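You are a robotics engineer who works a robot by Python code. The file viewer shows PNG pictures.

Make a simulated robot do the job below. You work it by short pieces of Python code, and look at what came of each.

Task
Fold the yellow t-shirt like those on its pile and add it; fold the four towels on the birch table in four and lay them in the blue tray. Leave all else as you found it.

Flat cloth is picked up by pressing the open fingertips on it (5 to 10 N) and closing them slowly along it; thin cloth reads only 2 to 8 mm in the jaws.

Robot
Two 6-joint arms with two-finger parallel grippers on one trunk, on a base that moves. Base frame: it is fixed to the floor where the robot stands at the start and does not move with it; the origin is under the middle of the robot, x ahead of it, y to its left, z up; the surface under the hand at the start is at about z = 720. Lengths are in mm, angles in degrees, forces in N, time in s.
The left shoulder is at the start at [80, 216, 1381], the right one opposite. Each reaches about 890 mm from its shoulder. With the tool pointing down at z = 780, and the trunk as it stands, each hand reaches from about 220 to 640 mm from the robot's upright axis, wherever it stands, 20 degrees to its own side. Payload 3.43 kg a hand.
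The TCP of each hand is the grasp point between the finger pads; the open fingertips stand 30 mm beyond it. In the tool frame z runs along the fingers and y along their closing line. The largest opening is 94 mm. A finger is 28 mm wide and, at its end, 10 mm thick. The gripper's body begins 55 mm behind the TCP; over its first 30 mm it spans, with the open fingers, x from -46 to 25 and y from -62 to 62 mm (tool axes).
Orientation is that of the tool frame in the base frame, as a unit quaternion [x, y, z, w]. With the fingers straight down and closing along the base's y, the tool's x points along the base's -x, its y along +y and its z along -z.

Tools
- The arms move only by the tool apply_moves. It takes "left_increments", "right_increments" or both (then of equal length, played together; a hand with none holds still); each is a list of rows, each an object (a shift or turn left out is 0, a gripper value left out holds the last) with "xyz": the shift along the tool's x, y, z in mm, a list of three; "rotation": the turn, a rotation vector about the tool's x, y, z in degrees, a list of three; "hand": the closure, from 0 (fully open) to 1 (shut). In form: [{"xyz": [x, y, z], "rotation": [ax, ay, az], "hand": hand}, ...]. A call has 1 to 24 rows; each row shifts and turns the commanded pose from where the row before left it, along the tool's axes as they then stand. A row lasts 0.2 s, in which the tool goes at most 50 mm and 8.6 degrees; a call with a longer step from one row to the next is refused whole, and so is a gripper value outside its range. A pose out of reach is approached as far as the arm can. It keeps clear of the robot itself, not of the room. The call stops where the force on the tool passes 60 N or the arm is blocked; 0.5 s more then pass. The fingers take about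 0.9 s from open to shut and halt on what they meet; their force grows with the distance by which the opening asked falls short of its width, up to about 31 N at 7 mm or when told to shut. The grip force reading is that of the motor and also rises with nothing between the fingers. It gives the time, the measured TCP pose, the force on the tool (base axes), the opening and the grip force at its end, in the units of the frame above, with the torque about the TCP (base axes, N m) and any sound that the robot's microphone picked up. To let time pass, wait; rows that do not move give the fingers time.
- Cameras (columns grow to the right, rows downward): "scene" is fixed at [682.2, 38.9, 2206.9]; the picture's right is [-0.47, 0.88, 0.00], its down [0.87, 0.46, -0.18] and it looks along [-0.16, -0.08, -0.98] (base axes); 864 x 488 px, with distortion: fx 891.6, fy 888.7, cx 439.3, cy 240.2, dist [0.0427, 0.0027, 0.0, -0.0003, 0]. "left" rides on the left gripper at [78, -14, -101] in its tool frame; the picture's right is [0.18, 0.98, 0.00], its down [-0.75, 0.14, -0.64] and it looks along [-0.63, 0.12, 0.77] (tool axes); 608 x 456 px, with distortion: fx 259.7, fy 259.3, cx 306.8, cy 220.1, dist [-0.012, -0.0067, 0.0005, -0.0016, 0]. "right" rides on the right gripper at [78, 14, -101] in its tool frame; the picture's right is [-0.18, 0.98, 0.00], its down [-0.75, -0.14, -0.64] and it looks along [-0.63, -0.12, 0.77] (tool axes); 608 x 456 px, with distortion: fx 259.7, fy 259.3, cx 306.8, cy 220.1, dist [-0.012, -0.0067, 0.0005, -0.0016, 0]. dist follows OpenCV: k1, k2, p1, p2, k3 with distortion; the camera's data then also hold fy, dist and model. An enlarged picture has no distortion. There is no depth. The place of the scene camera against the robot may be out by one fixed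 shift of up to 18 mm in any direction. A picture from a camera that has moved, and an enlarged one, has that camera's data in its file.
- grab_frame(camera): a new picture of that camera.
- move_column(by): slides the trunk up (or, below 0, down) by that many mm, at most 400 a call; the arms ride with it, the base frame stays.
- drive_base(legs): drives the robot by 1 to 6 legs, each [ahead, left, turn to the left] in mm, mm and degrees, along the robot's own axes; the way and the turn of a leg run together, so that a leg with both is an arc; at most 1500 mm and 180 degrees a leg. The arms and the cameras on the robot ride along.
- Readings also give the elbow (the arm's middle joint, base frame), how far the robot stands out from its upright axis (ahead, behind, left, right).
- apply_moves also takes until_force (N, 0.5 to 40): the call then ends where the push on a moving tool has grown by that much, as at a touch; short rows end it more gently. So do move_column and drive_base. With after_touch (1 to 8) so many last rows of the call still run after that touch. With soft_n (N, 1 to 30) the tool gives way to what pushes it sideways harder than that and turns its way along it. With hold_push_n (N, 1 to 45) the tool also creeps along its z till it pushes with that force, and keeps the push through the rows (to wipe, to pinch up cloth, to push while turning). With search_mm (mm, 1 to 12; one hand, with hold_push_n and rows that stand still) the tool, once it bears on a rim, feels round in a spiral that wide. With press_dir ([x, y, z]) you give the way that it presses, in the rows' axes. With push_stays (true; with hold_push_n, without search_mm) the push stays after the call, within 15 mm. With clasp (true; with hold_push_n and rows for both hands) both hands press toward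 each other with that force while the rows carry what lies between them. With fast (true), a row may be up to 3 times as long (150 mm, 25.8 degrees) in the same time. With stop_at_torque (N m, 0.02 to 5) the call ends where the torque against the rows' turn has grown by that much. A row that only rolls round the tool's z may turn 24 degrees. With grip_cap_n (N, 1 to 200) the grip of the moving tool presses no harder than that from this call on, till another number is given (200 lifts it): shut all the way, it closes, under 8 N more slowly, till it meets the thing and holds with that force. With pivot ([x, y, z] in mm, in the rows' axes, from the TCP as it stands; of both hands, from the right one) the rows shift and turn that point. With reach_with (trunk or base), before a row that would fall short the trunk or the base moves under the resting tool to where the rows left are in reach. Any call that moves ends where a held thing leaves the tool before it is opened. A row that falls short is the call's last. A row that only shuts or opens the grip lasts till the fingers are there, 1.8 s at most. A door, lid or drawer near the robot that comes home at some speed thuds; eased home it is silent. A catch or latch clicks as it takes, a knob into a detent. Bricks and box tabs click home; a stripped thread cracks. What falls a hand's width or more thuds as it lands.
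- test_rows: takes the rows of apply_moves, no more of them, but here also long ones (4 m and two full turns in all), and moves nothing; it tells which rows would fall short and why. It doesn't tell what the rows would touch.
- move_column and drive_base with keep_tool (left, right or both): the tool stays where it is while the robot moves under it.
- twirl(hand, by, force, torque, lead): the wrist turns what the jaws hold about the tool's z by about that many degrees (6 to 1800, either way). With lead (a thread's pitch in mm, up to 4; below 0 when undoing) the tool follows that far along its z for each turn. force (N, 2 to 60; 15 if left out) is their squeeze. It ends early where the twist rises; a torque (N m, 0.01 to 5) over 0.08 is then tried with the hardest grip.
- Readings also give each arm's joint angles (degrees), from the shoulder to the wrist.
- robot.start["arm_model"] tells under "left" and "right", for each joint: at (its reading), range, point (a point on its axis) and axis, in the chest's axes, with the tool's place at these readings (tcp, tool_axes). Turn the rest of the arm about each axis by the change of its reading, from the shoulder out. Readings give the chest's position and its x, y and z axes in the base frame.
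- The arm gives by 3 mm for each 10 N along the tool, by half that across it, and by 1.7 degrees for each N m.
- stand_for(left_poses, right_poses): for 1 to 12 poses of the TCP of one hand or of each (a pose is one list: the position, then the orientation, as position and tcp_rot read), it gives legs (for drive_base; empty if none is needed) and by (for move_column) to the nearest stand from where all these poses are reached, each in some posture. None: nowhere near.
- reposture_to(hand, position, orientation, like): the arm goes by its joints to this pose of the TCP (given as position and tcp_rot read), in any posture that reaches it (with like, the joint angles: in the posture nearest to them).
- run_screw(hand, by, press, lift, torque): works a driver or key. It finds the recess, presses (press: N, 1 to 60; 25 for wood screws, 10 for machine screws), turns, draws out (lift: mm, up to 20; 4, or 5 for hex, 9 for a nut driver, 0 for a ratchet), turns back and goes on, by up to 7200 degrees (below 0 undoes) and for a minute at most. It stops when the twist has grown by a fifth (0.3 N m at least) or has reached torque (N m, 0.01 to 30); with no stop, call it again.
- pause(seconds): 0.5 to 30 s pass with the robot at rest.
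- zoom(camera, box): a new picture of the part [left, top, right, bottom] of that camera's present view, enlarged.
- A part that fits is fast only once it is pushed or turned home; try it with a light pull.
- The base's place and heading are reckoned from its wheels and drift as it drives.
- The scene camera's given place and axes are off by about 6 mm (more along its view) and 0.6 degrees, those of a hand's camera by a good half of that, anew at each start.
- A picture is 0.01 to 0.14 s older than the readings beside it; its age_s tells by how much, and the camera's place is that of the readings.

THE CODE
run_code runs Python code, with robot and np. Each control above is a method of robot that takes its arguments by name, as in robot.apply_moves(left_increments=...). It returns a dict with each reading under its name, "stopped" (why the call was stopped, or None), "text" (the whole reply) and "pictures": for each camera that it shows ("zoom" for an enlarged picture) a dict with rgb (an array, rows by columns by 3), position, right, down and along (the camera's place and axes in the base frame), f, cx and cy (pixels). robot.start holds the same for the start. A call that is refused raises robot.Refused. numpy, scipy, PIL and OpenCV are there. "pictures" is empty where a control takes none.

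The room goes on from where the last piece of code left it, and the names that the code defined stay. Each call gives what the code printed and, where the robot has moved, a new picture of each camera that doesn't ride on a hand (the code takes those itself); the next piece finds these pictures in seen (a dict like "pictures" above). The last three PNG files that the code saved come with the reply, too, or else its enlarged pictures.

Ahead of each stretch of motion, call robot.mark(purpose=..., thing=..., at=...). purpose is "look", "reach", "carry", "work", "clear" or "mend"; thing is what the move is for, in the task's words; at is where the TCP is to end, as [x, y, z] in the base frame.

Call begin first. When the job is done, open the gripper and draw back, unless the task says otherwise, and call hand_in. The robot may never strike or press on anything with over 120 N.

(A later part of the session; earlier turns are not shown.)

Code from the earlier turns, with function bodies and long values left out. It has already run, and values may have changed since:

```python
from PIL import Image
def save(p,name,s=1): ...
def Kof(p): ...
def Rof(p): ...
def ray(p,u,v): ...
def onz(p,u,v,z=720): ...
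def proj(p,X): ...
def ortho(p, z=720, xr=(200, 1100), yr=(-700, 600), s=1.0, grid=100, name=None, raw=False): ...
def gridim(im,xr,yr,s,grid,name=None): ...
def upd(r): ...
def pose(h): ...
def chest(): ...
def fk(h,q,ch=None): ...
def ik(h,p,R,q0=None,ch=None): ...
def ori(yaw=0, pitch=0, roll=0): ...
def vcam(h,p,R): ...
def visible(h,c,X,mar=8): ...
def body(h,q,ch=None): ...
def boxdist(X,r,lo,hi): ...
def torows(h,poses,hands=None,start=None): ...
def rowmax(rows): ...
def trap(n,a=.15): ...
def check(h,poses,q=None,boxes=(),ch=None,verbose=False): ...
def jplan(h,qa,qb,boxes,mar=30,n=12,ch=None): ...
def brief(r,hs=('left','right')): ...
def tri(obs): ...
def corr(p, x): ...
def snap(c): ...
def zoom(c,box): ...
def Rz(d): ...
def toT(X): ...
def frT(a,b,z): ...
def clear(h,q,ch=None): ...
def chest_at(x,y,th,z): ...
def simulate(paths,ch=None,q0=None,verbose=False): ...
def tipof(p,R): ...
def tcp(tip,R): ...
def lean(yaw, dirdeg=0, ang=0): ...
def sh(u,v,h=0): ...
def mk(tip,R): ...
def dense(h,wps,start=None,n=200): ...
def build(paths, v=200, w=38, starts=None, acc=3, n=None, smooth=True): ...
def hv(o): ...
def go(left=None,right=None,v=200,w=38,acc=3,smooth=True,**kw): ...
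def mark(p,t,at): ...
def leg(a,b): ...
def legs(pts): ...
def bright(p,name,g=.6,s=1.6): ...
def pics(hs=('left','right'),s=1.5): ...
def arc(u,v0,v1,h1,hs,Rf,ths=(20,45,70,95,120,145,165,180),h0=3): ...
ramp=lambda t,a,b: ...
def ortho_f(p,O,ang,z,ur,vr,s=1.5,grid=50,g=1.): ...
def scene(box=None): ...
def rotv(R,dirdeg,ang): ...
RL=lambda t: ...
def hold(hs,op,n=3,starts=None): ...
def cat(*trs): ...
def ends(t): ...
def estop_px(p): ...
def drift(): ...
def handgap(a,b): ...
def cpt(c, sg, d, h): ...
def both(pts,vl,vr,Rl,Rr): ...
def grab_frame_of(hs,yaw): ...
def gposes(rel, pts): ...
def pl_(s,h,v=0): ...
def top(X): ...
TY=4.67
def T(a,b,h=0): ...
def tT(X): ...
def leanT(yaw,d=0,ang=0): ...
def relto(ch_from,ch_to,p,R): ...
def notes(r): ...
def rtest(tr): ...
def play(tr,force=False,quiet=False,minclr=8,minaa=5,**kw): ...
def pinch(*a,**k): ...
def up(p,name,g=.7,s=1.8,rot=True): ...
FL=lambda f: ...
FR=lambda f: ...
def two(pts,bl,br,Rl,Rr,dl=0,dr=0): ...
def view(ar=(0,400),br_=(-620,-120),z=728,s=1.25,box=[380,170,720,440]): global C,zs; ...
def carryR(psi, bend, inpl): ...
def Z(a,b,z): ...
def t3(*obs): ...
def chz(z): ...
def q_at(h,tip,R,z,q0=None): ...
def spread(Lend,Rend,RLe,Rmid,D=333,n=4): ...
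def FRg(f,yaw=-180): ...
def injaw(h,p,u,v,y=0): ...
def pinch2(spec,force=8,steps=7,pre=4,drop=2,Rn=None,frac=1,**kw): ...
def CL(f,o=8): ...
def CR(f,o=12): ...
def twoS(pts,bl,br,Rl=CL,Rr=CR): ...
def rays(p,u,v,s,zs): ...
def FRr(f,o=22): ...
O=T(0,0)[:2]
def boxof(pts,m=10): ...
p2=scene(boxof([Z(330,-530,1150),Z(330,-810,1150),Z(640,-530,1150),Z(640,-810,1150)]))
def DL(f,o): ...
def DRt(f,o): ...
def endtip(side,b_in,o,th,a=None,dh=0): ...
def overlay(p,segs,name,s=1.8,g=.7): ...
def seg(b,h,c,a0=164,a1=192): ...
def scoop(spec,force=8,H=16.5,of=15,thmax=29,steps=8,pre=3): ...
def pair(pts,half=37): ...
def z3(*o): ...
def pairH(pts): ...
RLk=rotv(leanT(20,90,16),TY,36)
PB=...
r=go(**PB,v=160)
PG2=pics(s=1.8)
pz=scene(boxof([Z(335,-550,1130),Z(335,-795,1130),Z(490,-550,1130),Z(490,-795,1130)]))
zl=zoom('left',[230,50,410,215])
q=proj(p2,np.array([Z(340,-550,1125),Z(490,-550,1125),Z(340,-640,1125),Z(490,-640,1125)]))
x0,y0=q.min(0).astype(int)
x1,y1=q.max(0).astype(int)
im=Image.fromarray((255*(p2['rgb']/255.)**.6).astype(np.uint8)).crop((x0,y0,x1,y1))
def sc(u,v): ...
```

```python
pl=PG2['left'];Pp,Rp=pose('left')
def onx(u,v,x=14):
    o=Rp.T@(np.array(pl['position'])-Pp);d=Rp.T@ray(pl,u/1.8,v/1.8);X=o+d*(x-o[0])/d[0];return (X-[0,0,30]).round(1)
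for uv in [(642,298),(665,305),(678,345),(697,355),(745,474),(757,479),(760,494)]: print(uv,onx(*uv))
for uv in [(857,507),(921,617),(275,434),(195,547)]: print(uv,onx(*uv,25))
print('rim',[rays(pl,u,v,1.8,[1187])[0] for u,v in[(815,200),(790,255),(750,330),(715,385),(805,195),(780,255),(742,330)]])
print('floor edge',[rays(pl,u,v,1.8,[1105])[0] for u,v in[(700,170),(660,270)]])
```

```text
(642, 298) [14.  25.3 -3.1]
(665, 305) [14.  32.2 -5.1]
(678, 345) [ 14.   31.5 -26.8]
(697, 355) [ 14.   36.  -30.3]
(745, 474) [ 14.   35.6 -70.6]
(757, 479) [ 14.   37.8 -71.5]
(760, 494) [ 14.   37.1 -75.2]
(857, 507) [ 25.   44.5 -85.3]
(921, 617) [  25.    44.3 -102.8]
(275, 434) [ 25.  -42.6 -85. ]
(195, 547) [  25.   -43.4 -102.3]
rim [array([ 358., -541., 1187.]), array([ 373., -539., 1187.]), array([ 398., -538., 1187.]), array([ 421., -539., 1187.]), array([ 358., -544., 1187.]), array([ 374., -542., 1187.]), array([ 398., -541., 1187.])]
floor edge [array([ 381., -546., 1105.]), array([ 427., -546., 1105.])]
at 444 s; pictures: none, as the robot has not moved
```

```python
mark('mend','green towel',tcp(Z(414,-600,1121),DL(0,10)))
r=go(left=[mk(Z(413,-600,1150),DL(1,7))+(42,),mk(Z(414,-600,1121.5),DL(0,10))+(42,)],v=60,minclr=-4);brief(r,('left',))
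print(toT(tipof(*pose('left'))))
zl=zoom('left',[200,60,420,225]);up(zl,'a.png',g=.55,s=1.8)
up(snap('left'),'b.png',g=.6)
```

```text
{'left': (0.0, 2.5, (8, 'trayL', 7))} arms 185 rows 8
t 446.0 stopped None
  left [ 704.5  -99.2 1150.9] F [1.1, 2.8, 1.1] open 42.3 g 0.0 q [-21.4  52.7   0.   50.1   9.6 -99.2  23.8]
  chest [38.2, -102.0, 1508.5]
[[ 414.8 -600.2 1121.4]]
at 446 s; pictures: scene, a.png, b.png
```

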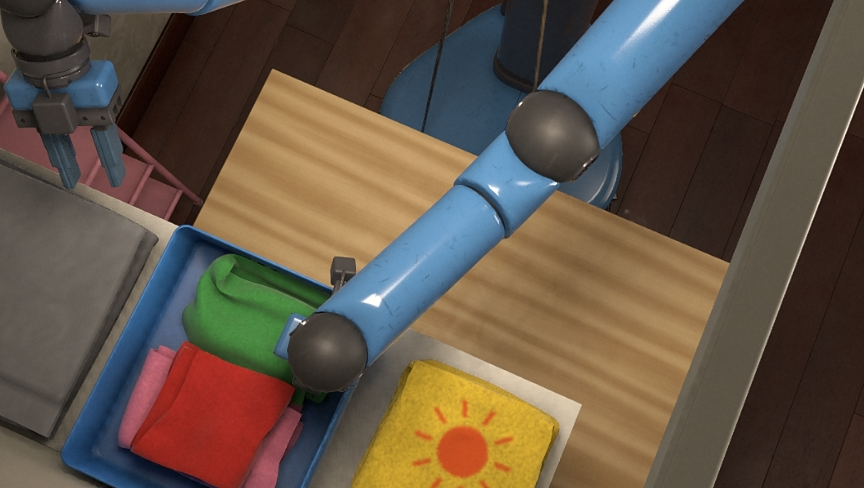

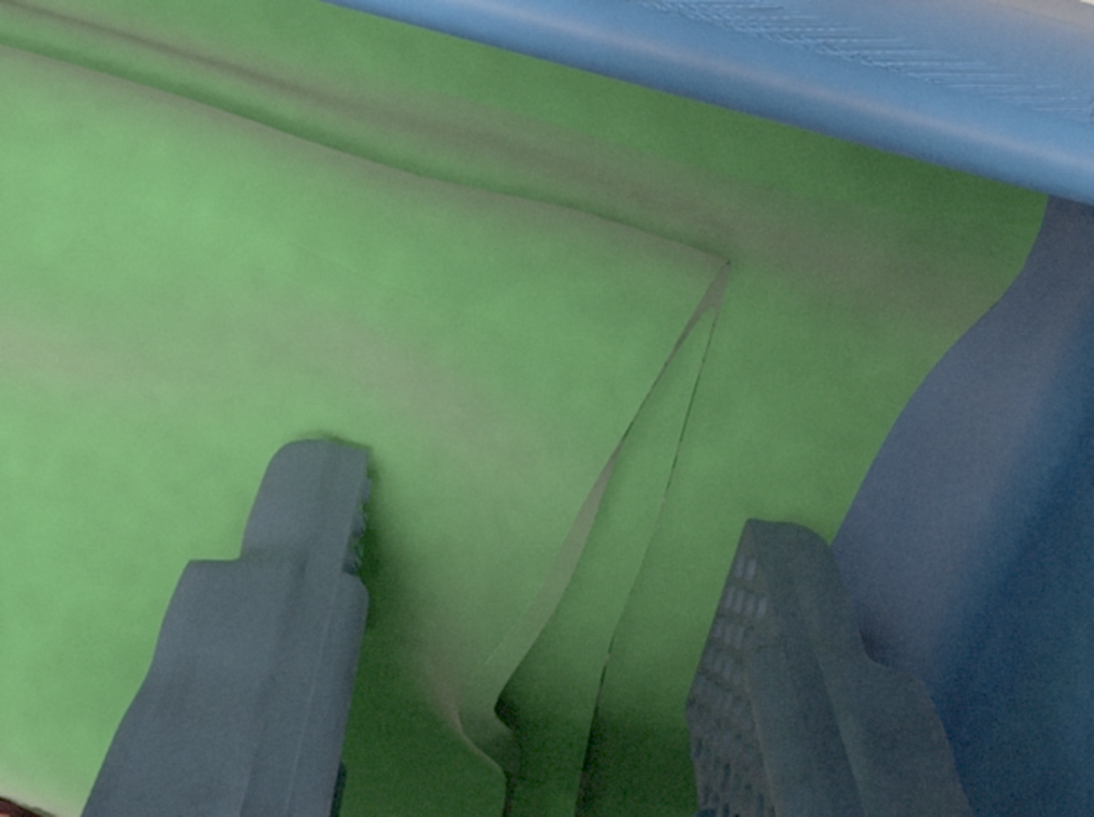

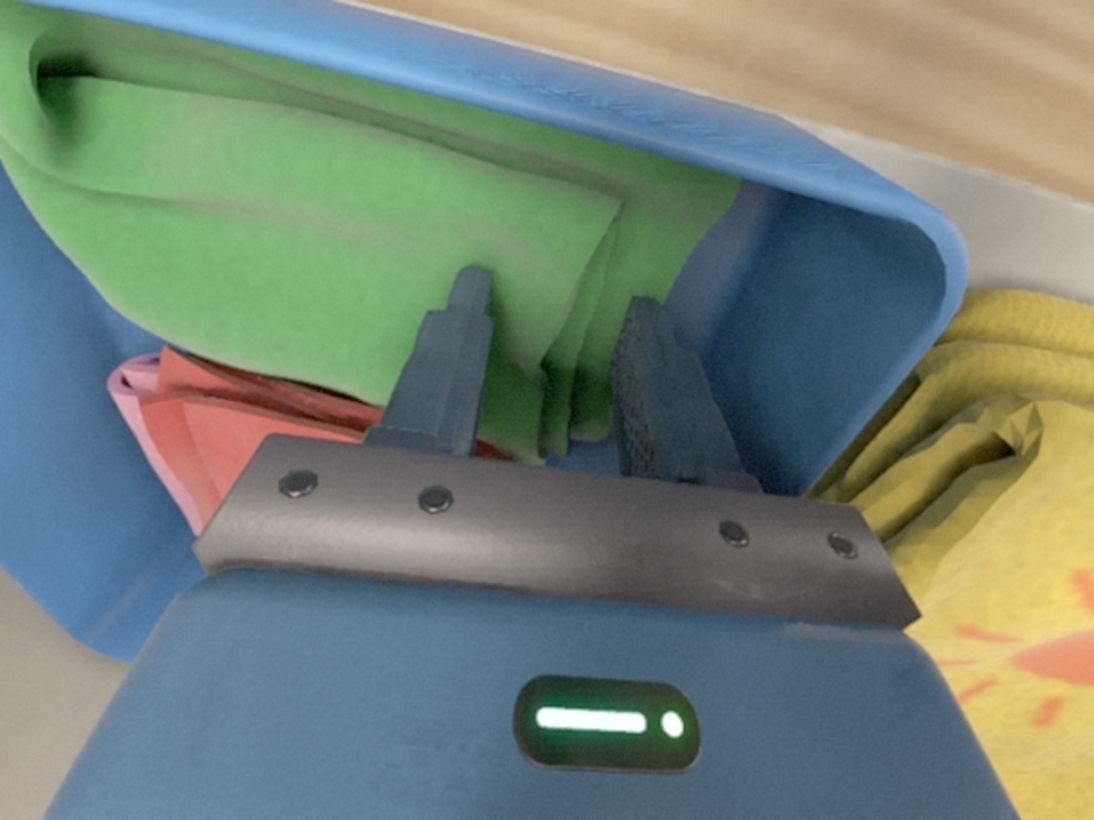

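```python
tp=toT(tipof(*pose('left')))[0];Pz=[];hs=[]
for k in range(1,8):
    oc=42.3*(1-k/7);o=max(oc,8)
    Pz.append(mk(Z(tp[0],tp[1]-(42.3-o)/2*.9,1121.3-min(1.6,.6*k)+(.6 if k>4 else 0)),DL(0,10)));hs.append(hv(oc))
rows=torows('left',Pz,hs)+[{'xyz':[0,0,0],'hand':1.}]*2
r=upd(robot.apply_moves(left_increments=rows));notes(r);brief(r,('left',))
zl=zoom('left',[200,60,420,225]);up(zl,'a.png',g=.55,s=1.8)
up(snap('left'),'b.png',g=.6)
```

```text
t 452.8 stopped None
  left [ 705.6 -114.5 1151.6] F [-0.9, 4.0, 3.2] open 7.0 g 12.4 q [-22.8  54.2   0.   47.4   9.2 -97.5  24.4]
  chest [37.7, -101.9, 1508.5]
at 453 s; pictures: scene, a.png, b.png
```

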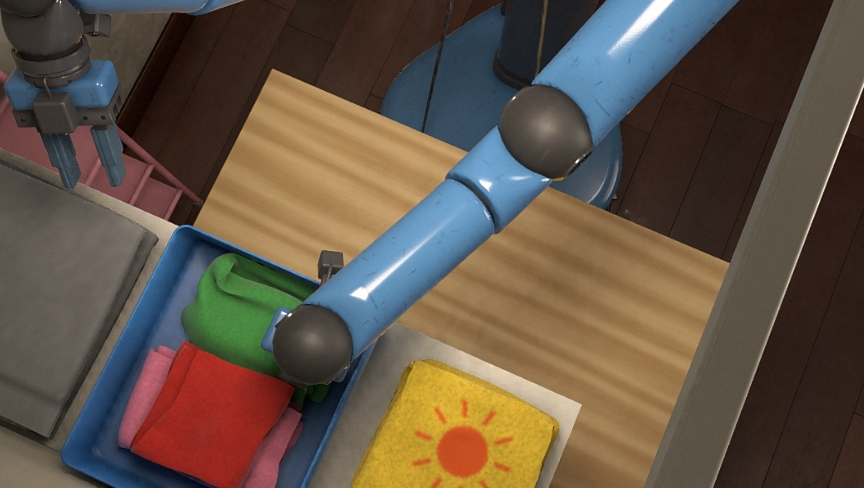

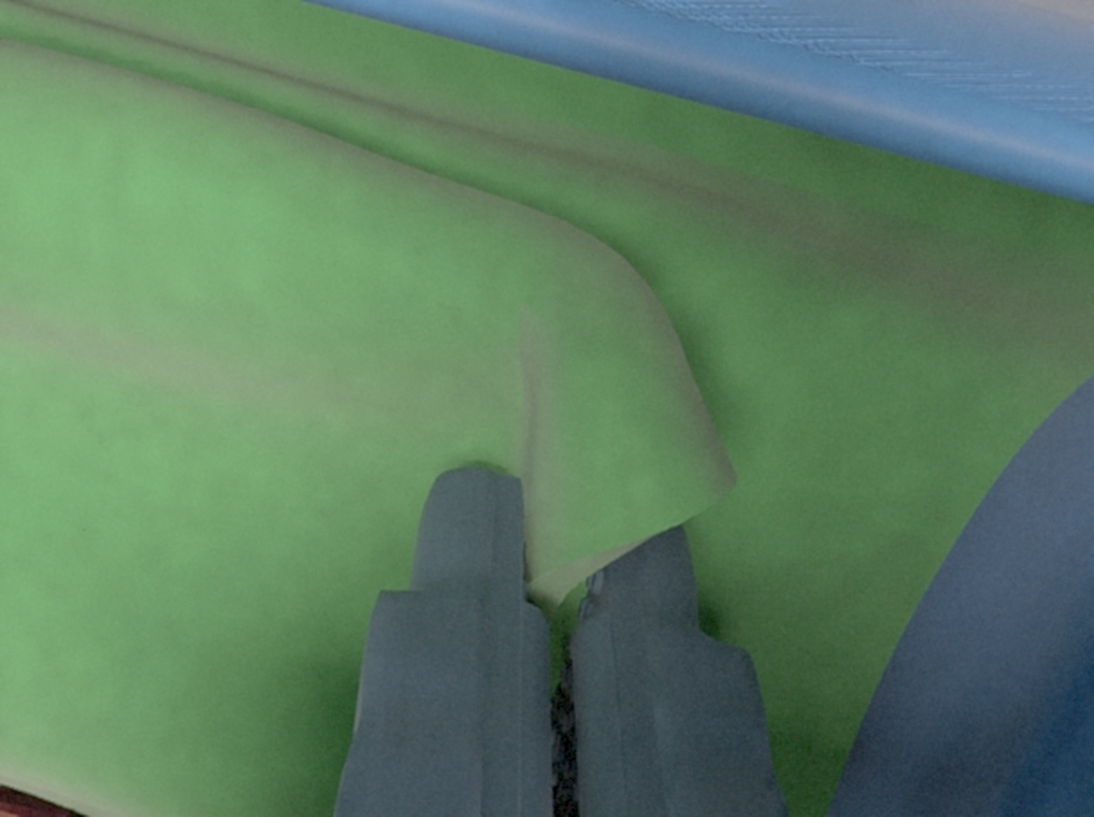

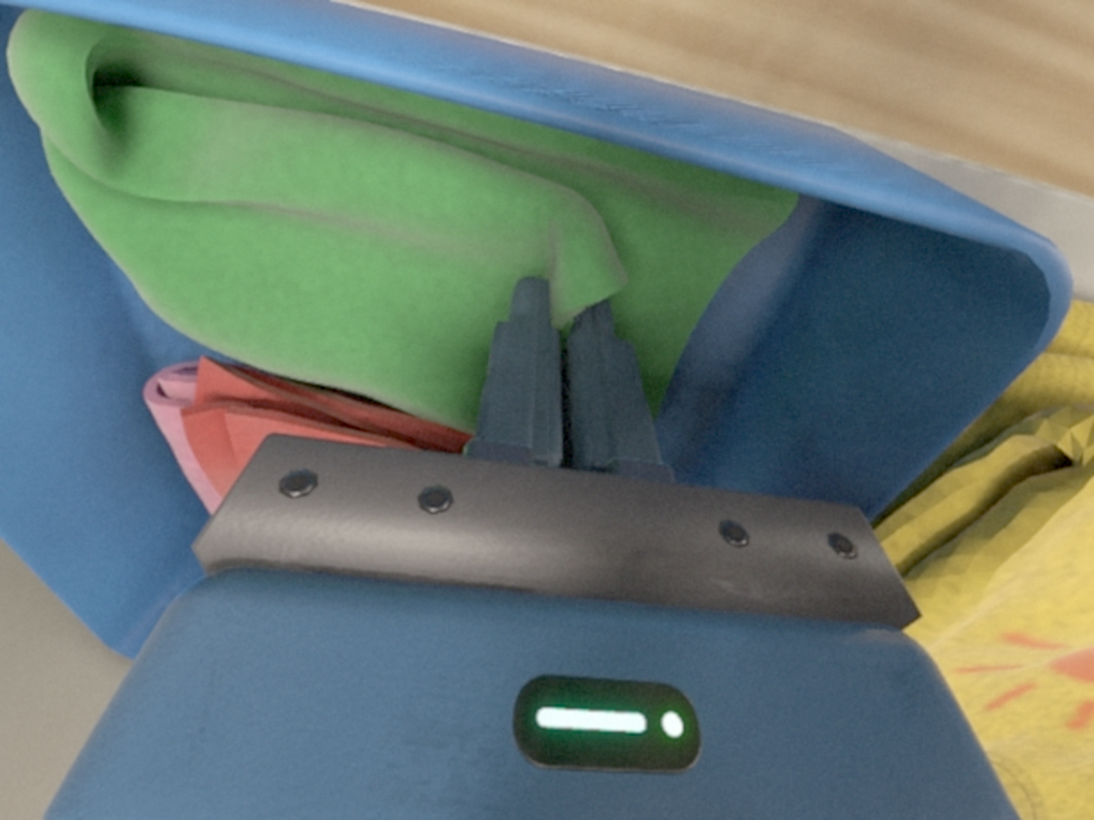

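```python
PU=[mk(Z(414,-624,1165),DL(3,17))+(0,),mk(Z(413,-655,1222),DL(14,20))+(0,),mk(Z(412,-705,1268),DL(24,15))+(0,)]
mark('mend','green towel',PU[-1][0])
r=go(left=PU,v=110,minclr=0);brief(r,('left',))
P=pics(s=1.8);up(P['left'],'a.png',g=.7)
pz=scene(boxof([Z(335,-550,1130),Z(335,-795,1130),Z(490,-550,1130),Z(490,-795,1130)]));up(pz,'c.png',g=.75,s=1.3)
```

```text
{'left': (0.0, 5.6, (4, 'trayL', 0))} arms 85 rows 11
t 455.5 stopped None
  left [ 697.  -202.4 1292.7] F [1.6, 1.6, 0.4] open 6.4 g 10.2 q [-32.8  51.2   0.   76.2   0.2 -99.1  29.5]
  chest [38.2, -102.2, 1508.5]
at 457 s; pictures: scene, b.png, a.png, c.png
```

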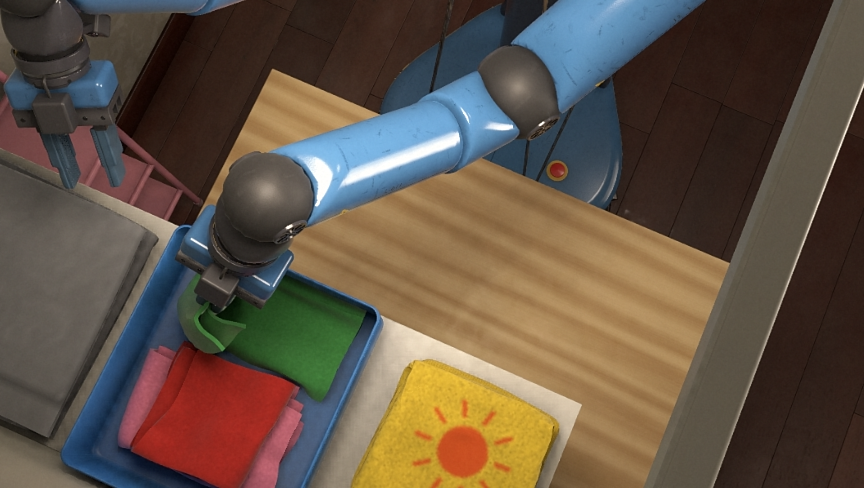

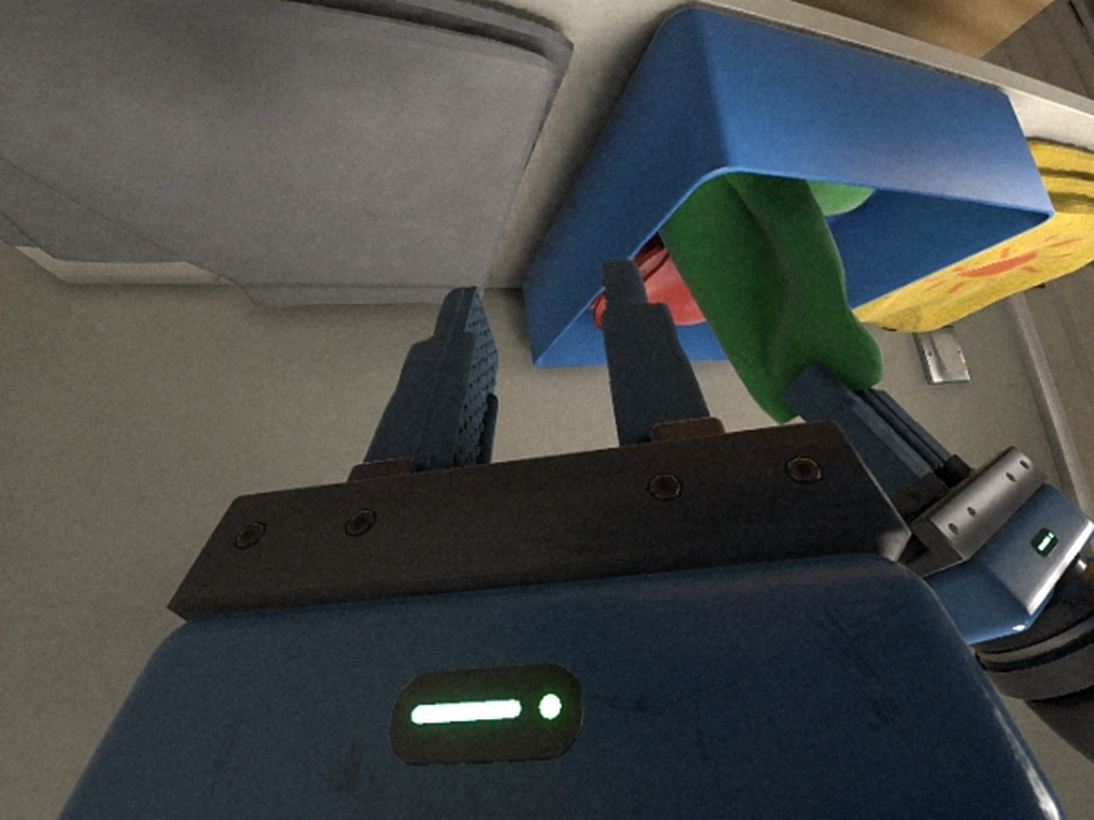

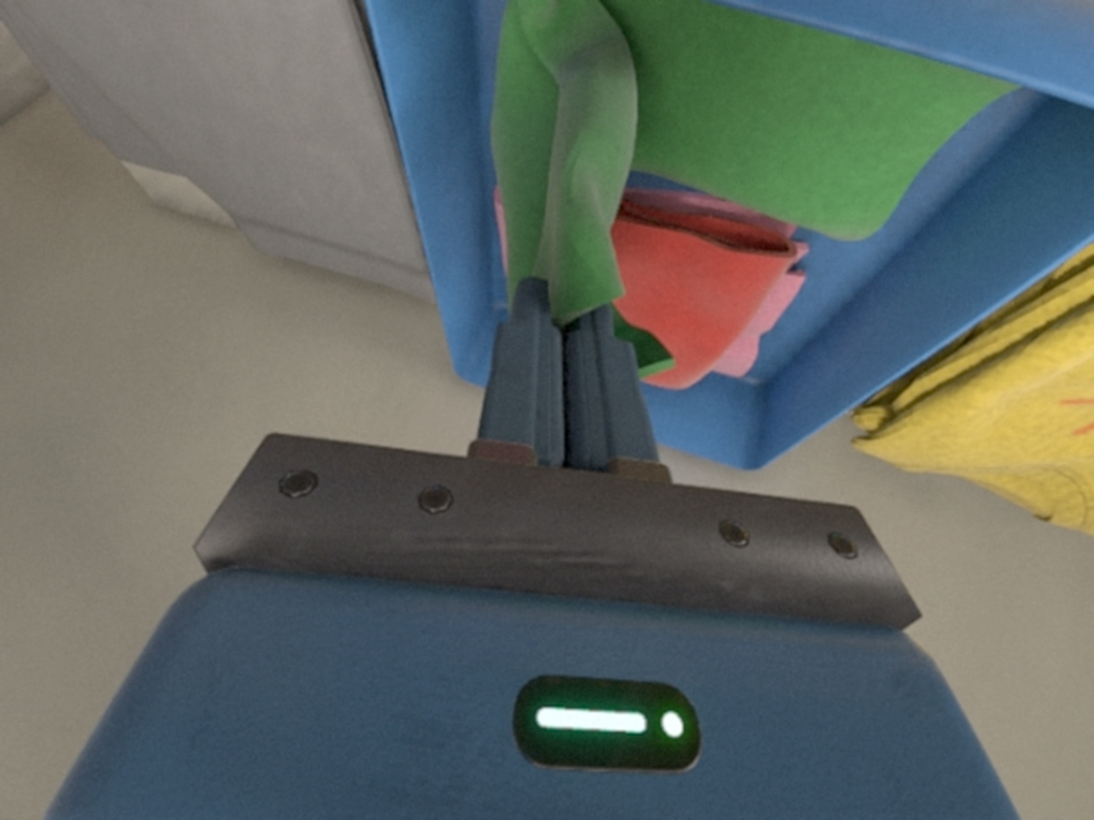

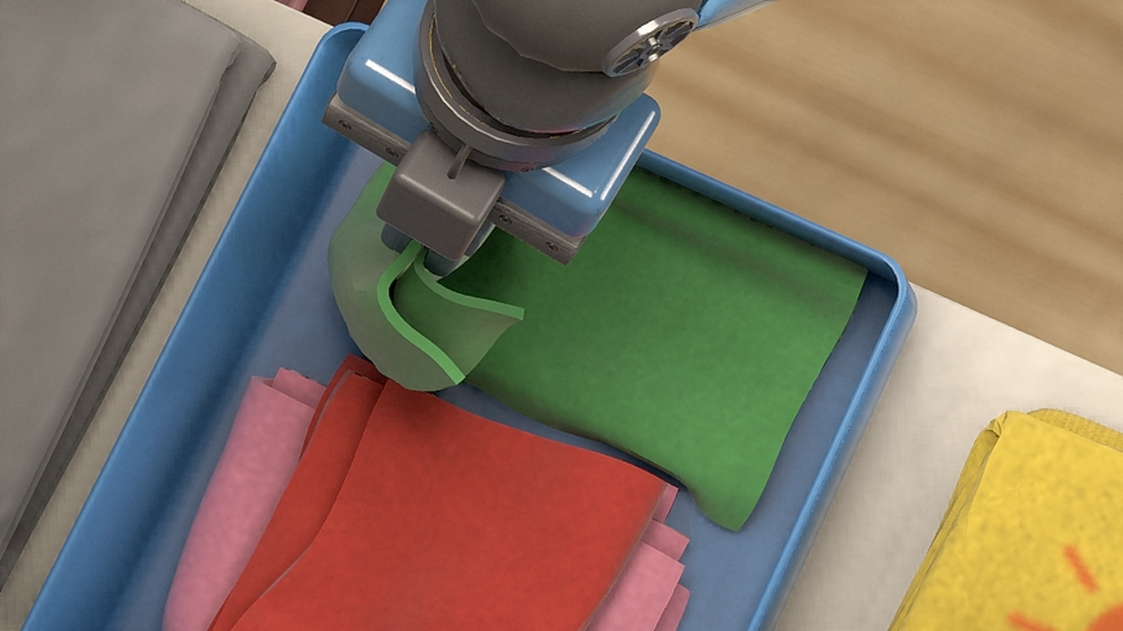

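```python
Image.fromarray(ortho_f(pz,O,TY,1114,(330,520),(-800,-530),s=4,grid=20,g=.7)).save('a.png')
zl=zoom('left',[250,0,590,200]);up(zl,'b.png',g=.6,s=1.8)
zs=scene(boxof([Z(420,-555,1114),Z(420,-700,1114),Z(490,-555,1114),Z(490,-700,1114)],4));up(zs,'c.png',g=.6,s=1.3)
```

```text
at 461 s; pictures: a.png, b.png, c.png
```

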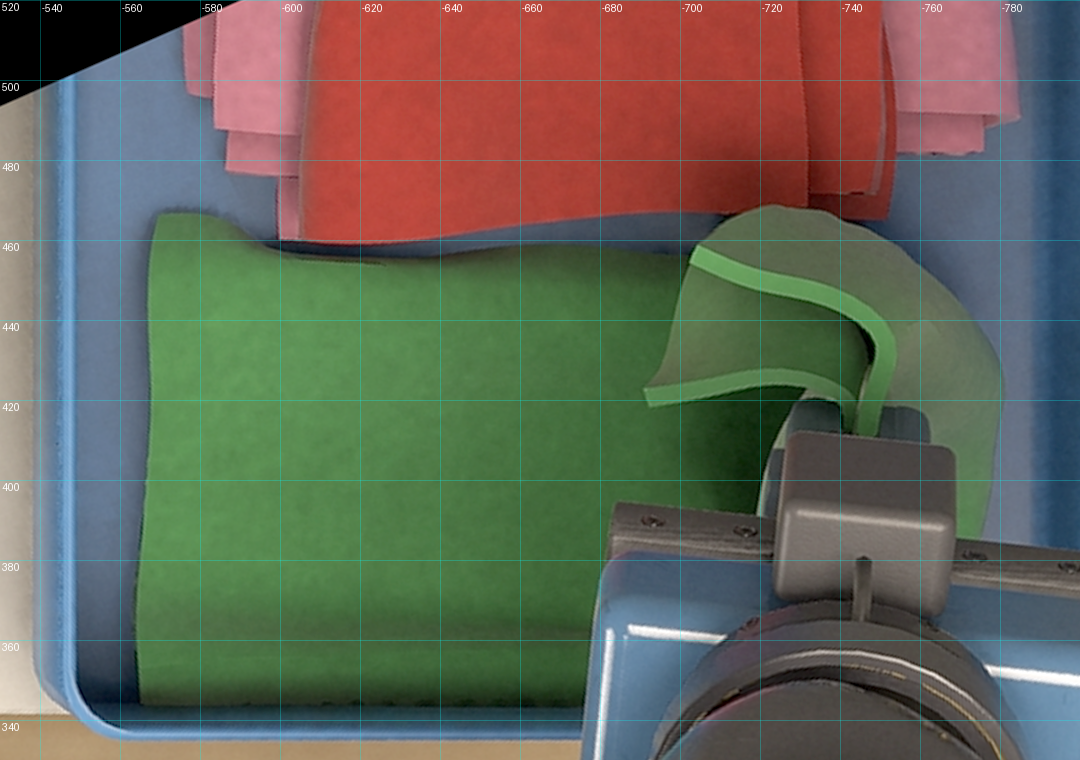

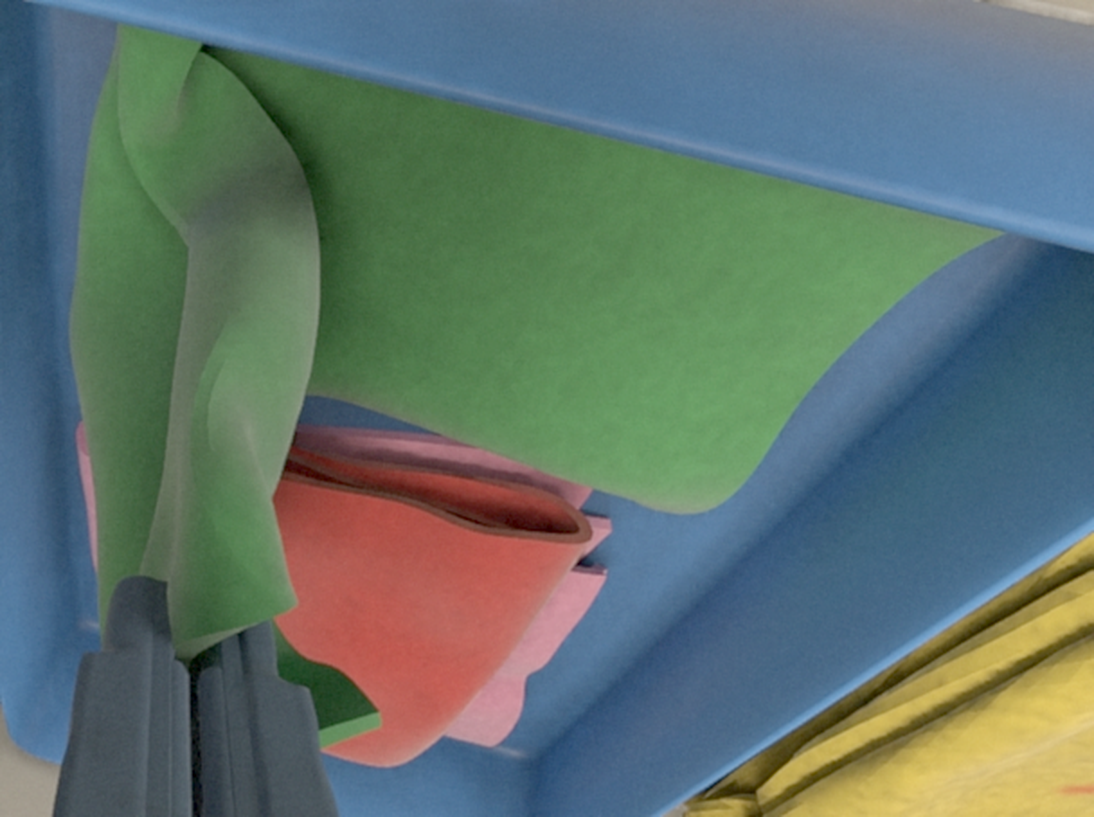

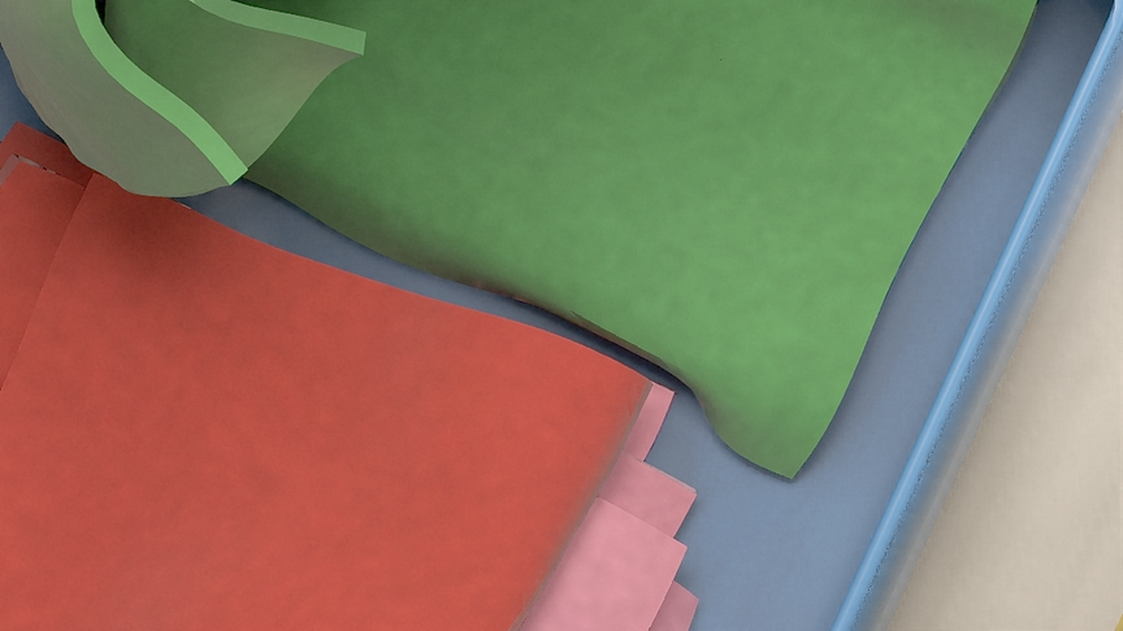

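```python
PU=[mk(Z(411,-722,1300),DL(28,8))+(0,),mk(Z(410,-735,1340),DL(33,0))+(0,)]
mark('mend','green towel',PU[-1][0])
r=go(left=PU,v=100,minclr=0);brief(r,('left',))
P=pics(s=1.8);up(P['left'],'a.png',g=.7)
pz=scene(boxof([Z(335,-550,1130),Z(335,-795,1130),Z(490,-550,1130),Z(490,-795,1130)]));up(pz,'c.png',g=.75,s=1.3)
```

```text
{'left': (0.0, 4.8, (84, 'trayF', 0))} arms 55 rows 7
t 462.5 stopped None
  left [ 694.8 -240.5 1365. ] F [-0.2, -0.1, 1.0] open 6.2 g 10.1 q [ -41.8   61.5    0.    67.1  -21.7 -102.    32.3]
  chest [38.2, -102.1, 1508.5]
at 463 s; pictures: scene, b.png, a.png, c.png
```

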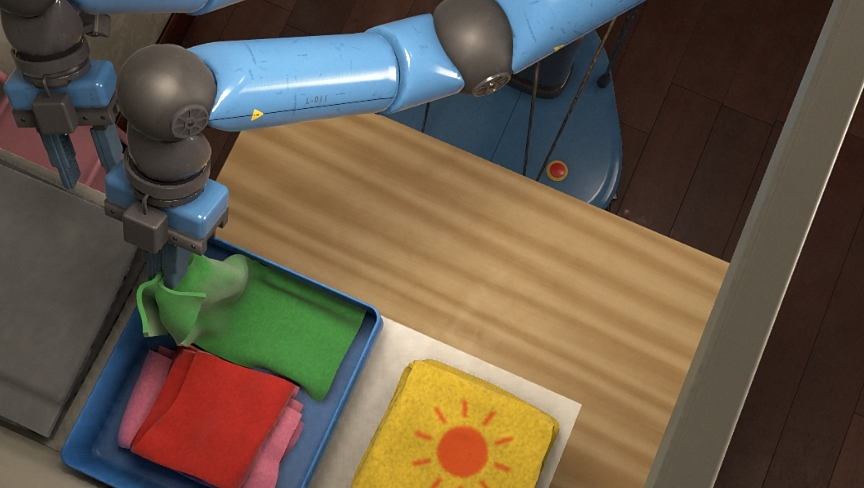

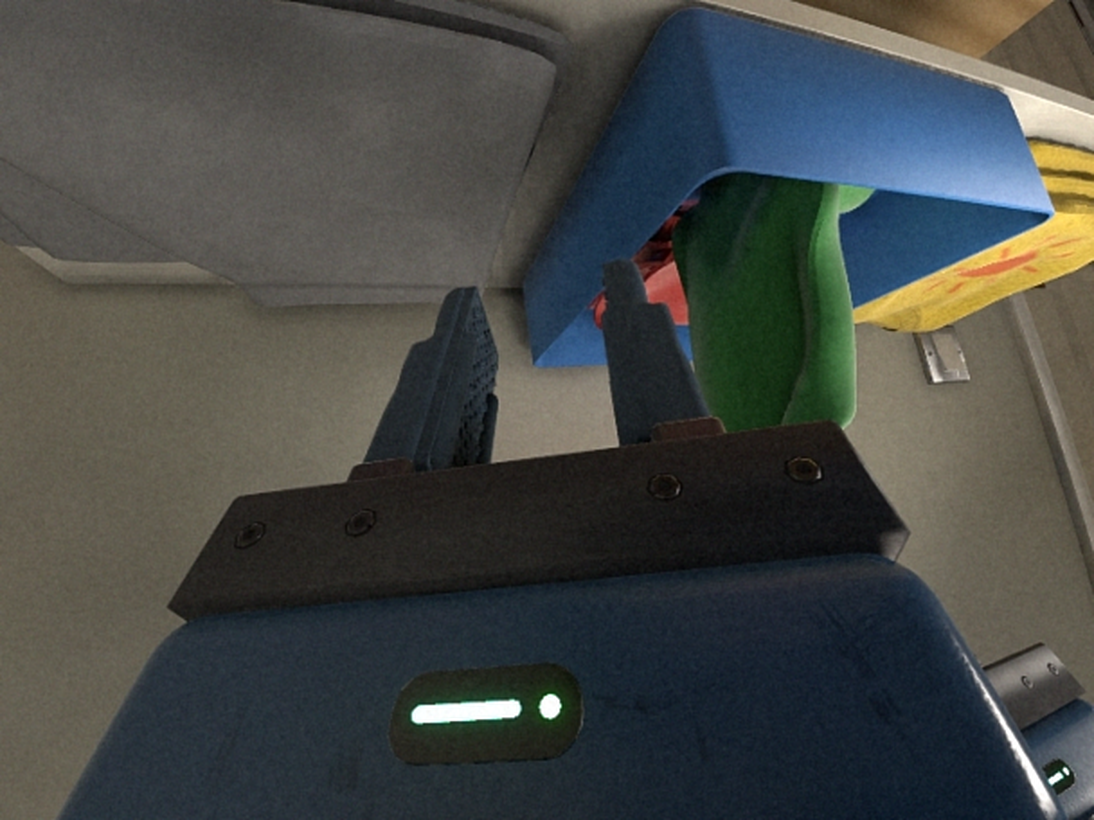

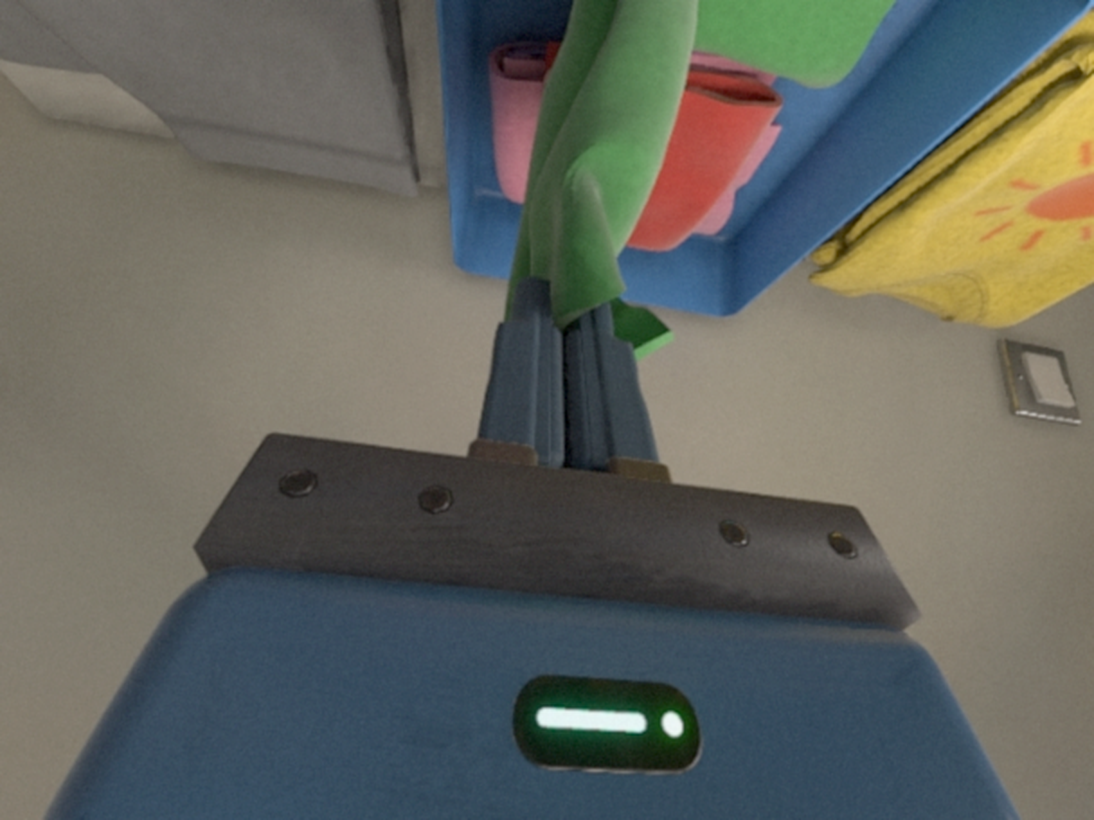

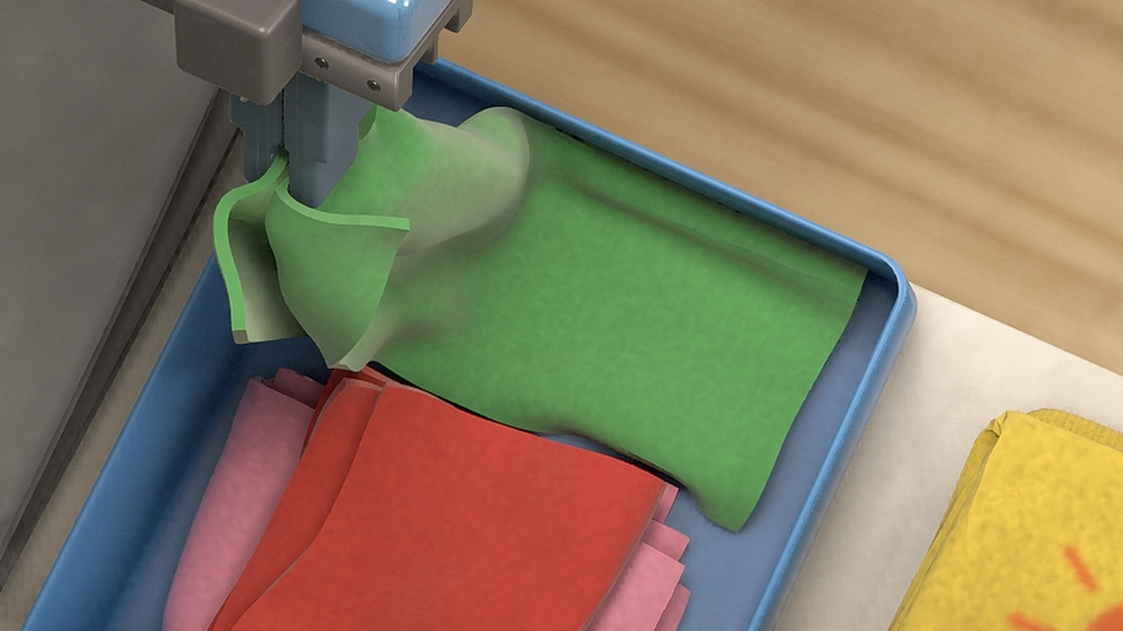

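```python
PD=[mk(Z(411,-742,1300),DL(27,3))+(0,),mk(Z(412,-722,1273),DL(22,10))+(0,),mk(Z(413,-685,1248),DL(17,17))+(0,),mk(Z(413,-645,1210),DL(11,19))+(0,),mk(Z(410,-615,1168),DL(5,16))+(0,),mk(Z(404,-599,1138),DL(2,13))+(0,)]
mark('mend','green towel',PD[-1][0])
r=go(left=PD,v=100,minclr=-2);brief(r,('left',))
P=pics(s=1.8);up(P['left'],'a.png',g=.7)
pz=scene(boxof([Z(335,-550,1130),Z(335,-795,1130),Z(490,-550,1130),Z(490,-795,1130)]));up(pz,'c.png',g=.75,s=1.3)
```

```text
{'left': (0.0, 5.8, (19, 'trayL', 15))} arms 43 rows 16
t 466.6 stopped None
  left [ 692.1  -97.3 1167.4] F [-0.6, 1.5, 1.9] open 6.2 g 10.1 q [ -20.9   47.9    0.    62.2   11.9 -103.    24.1]
  chest [38.2, -102.3, 1508.5]
at 467 s; pictures: scene, b.png, a.png, c.png
```

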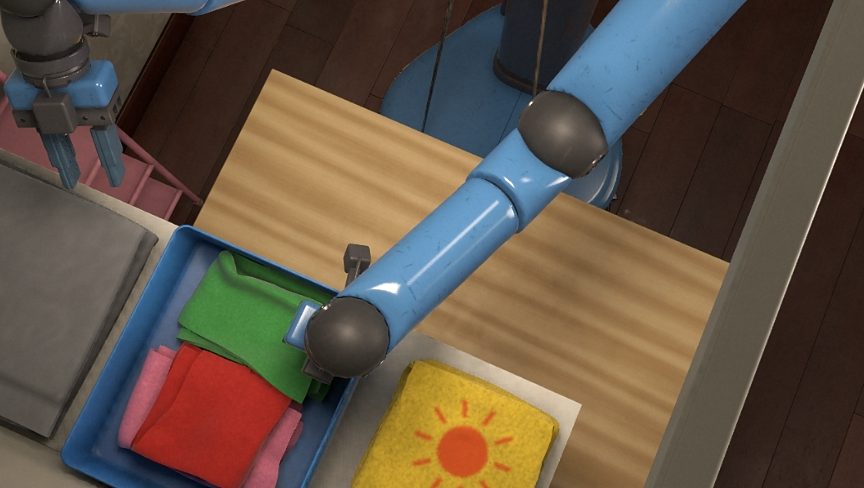

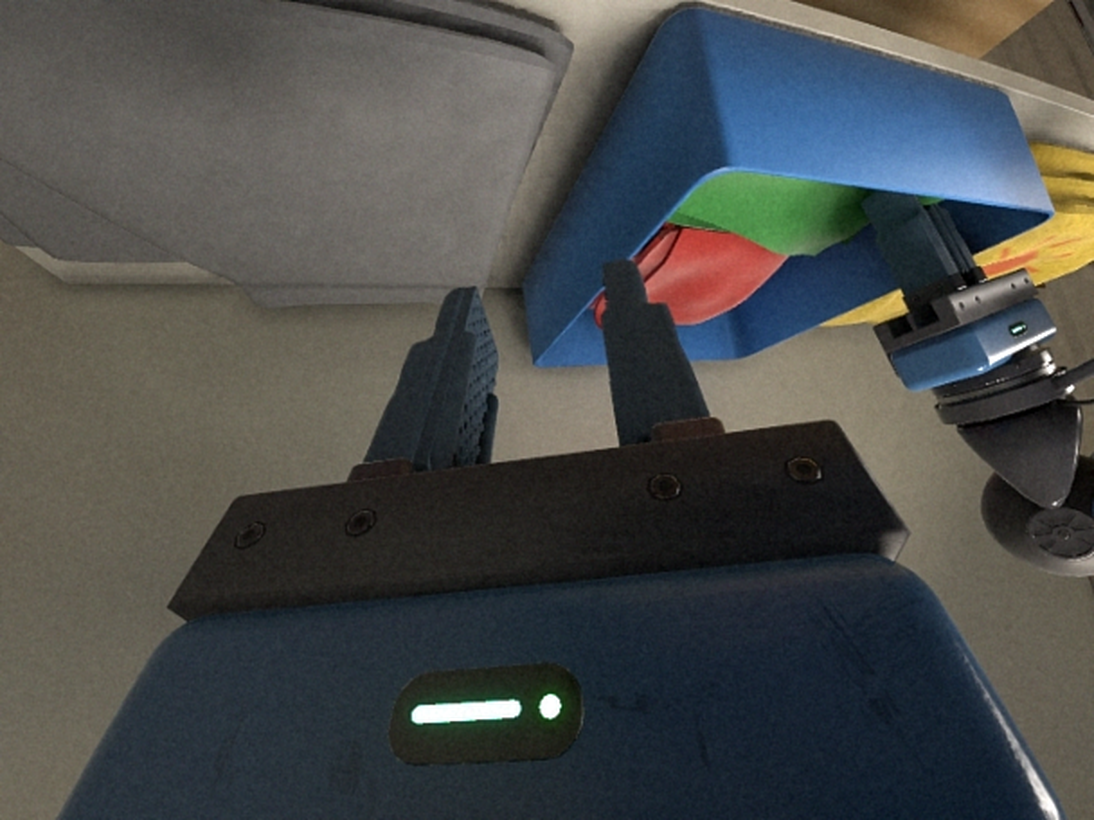

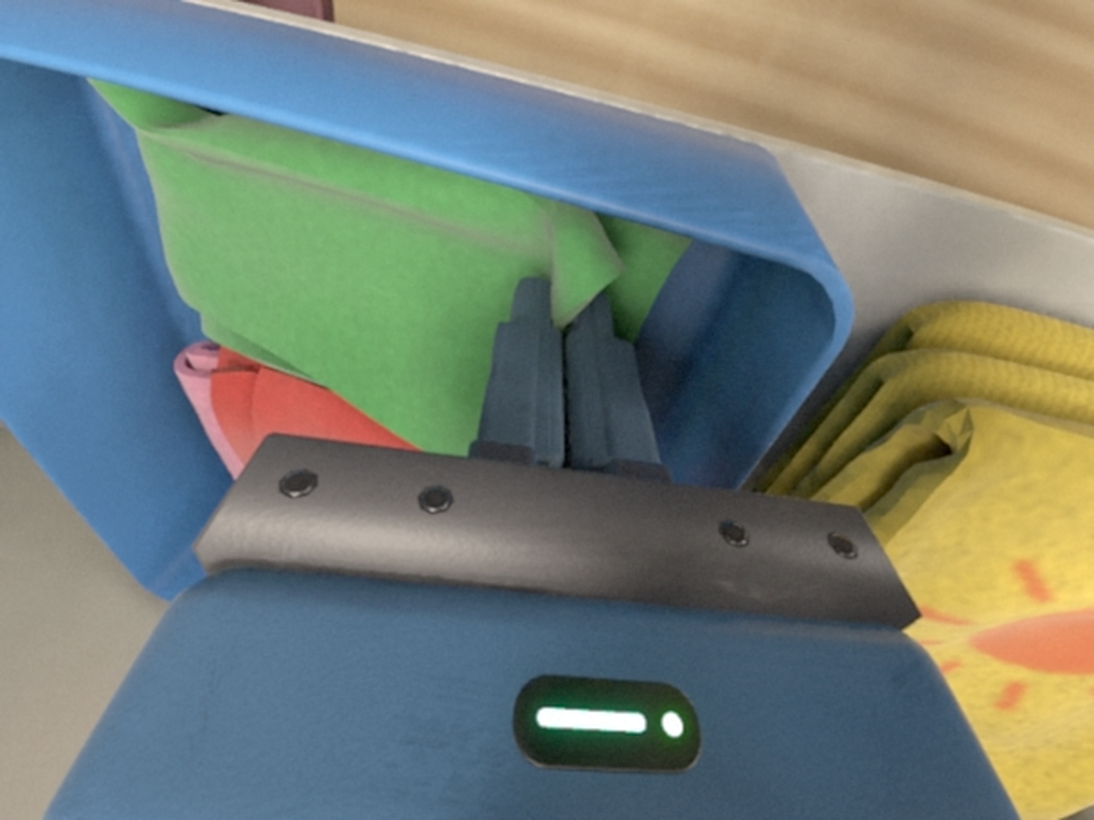

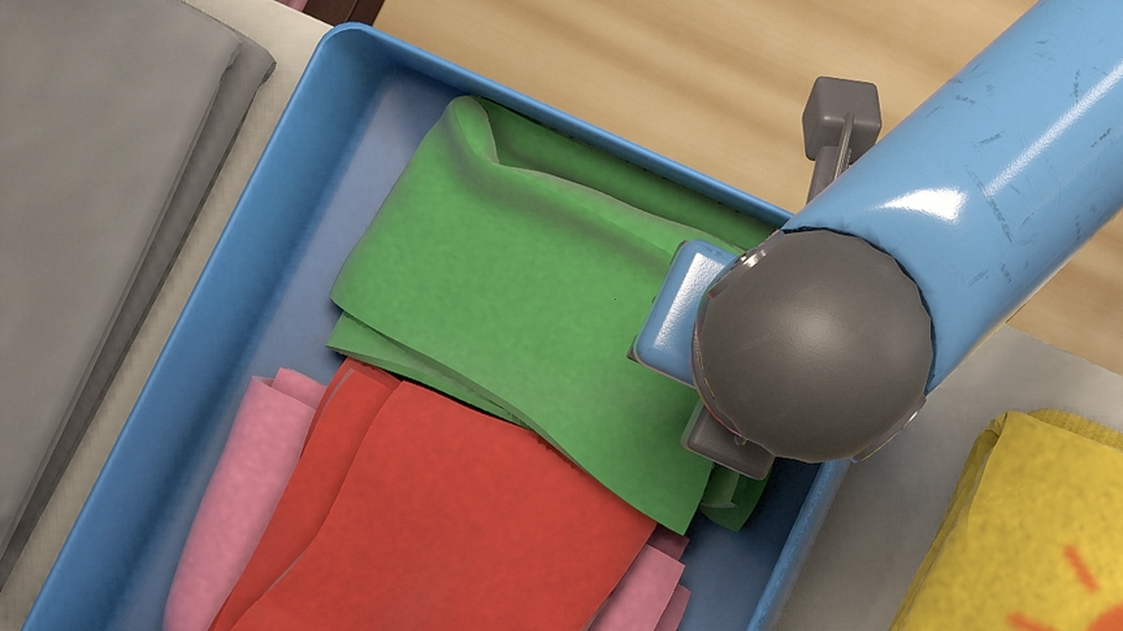

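```python
Image.fromarray(ortho_f(pz,O,TY,1130,(330,520),(-800,-530),s=4,grid=20,g=.7)).save('a.png')
for a,f in [(396,3),(392,4),(388,5)]: print(q_at('left',Z(a,-598,1130),DL(f,12),1508.5))
```

```text
(array([ -22.,   46.,    0.,   65.,   10., -103.,   24.]), np.float64(0.0), 'trayL', 14)
(array([ -22.,   44.,    0.,   68.,   10., -103.,   25.]), np.float64(0.0), 'trayL', 14)
(array([ -22.,   43.,    0.,   70.,    9., -104.,   25.]), np.float64(0.0), 'trayL', 13)
at 467 s; pictures: a.png
```

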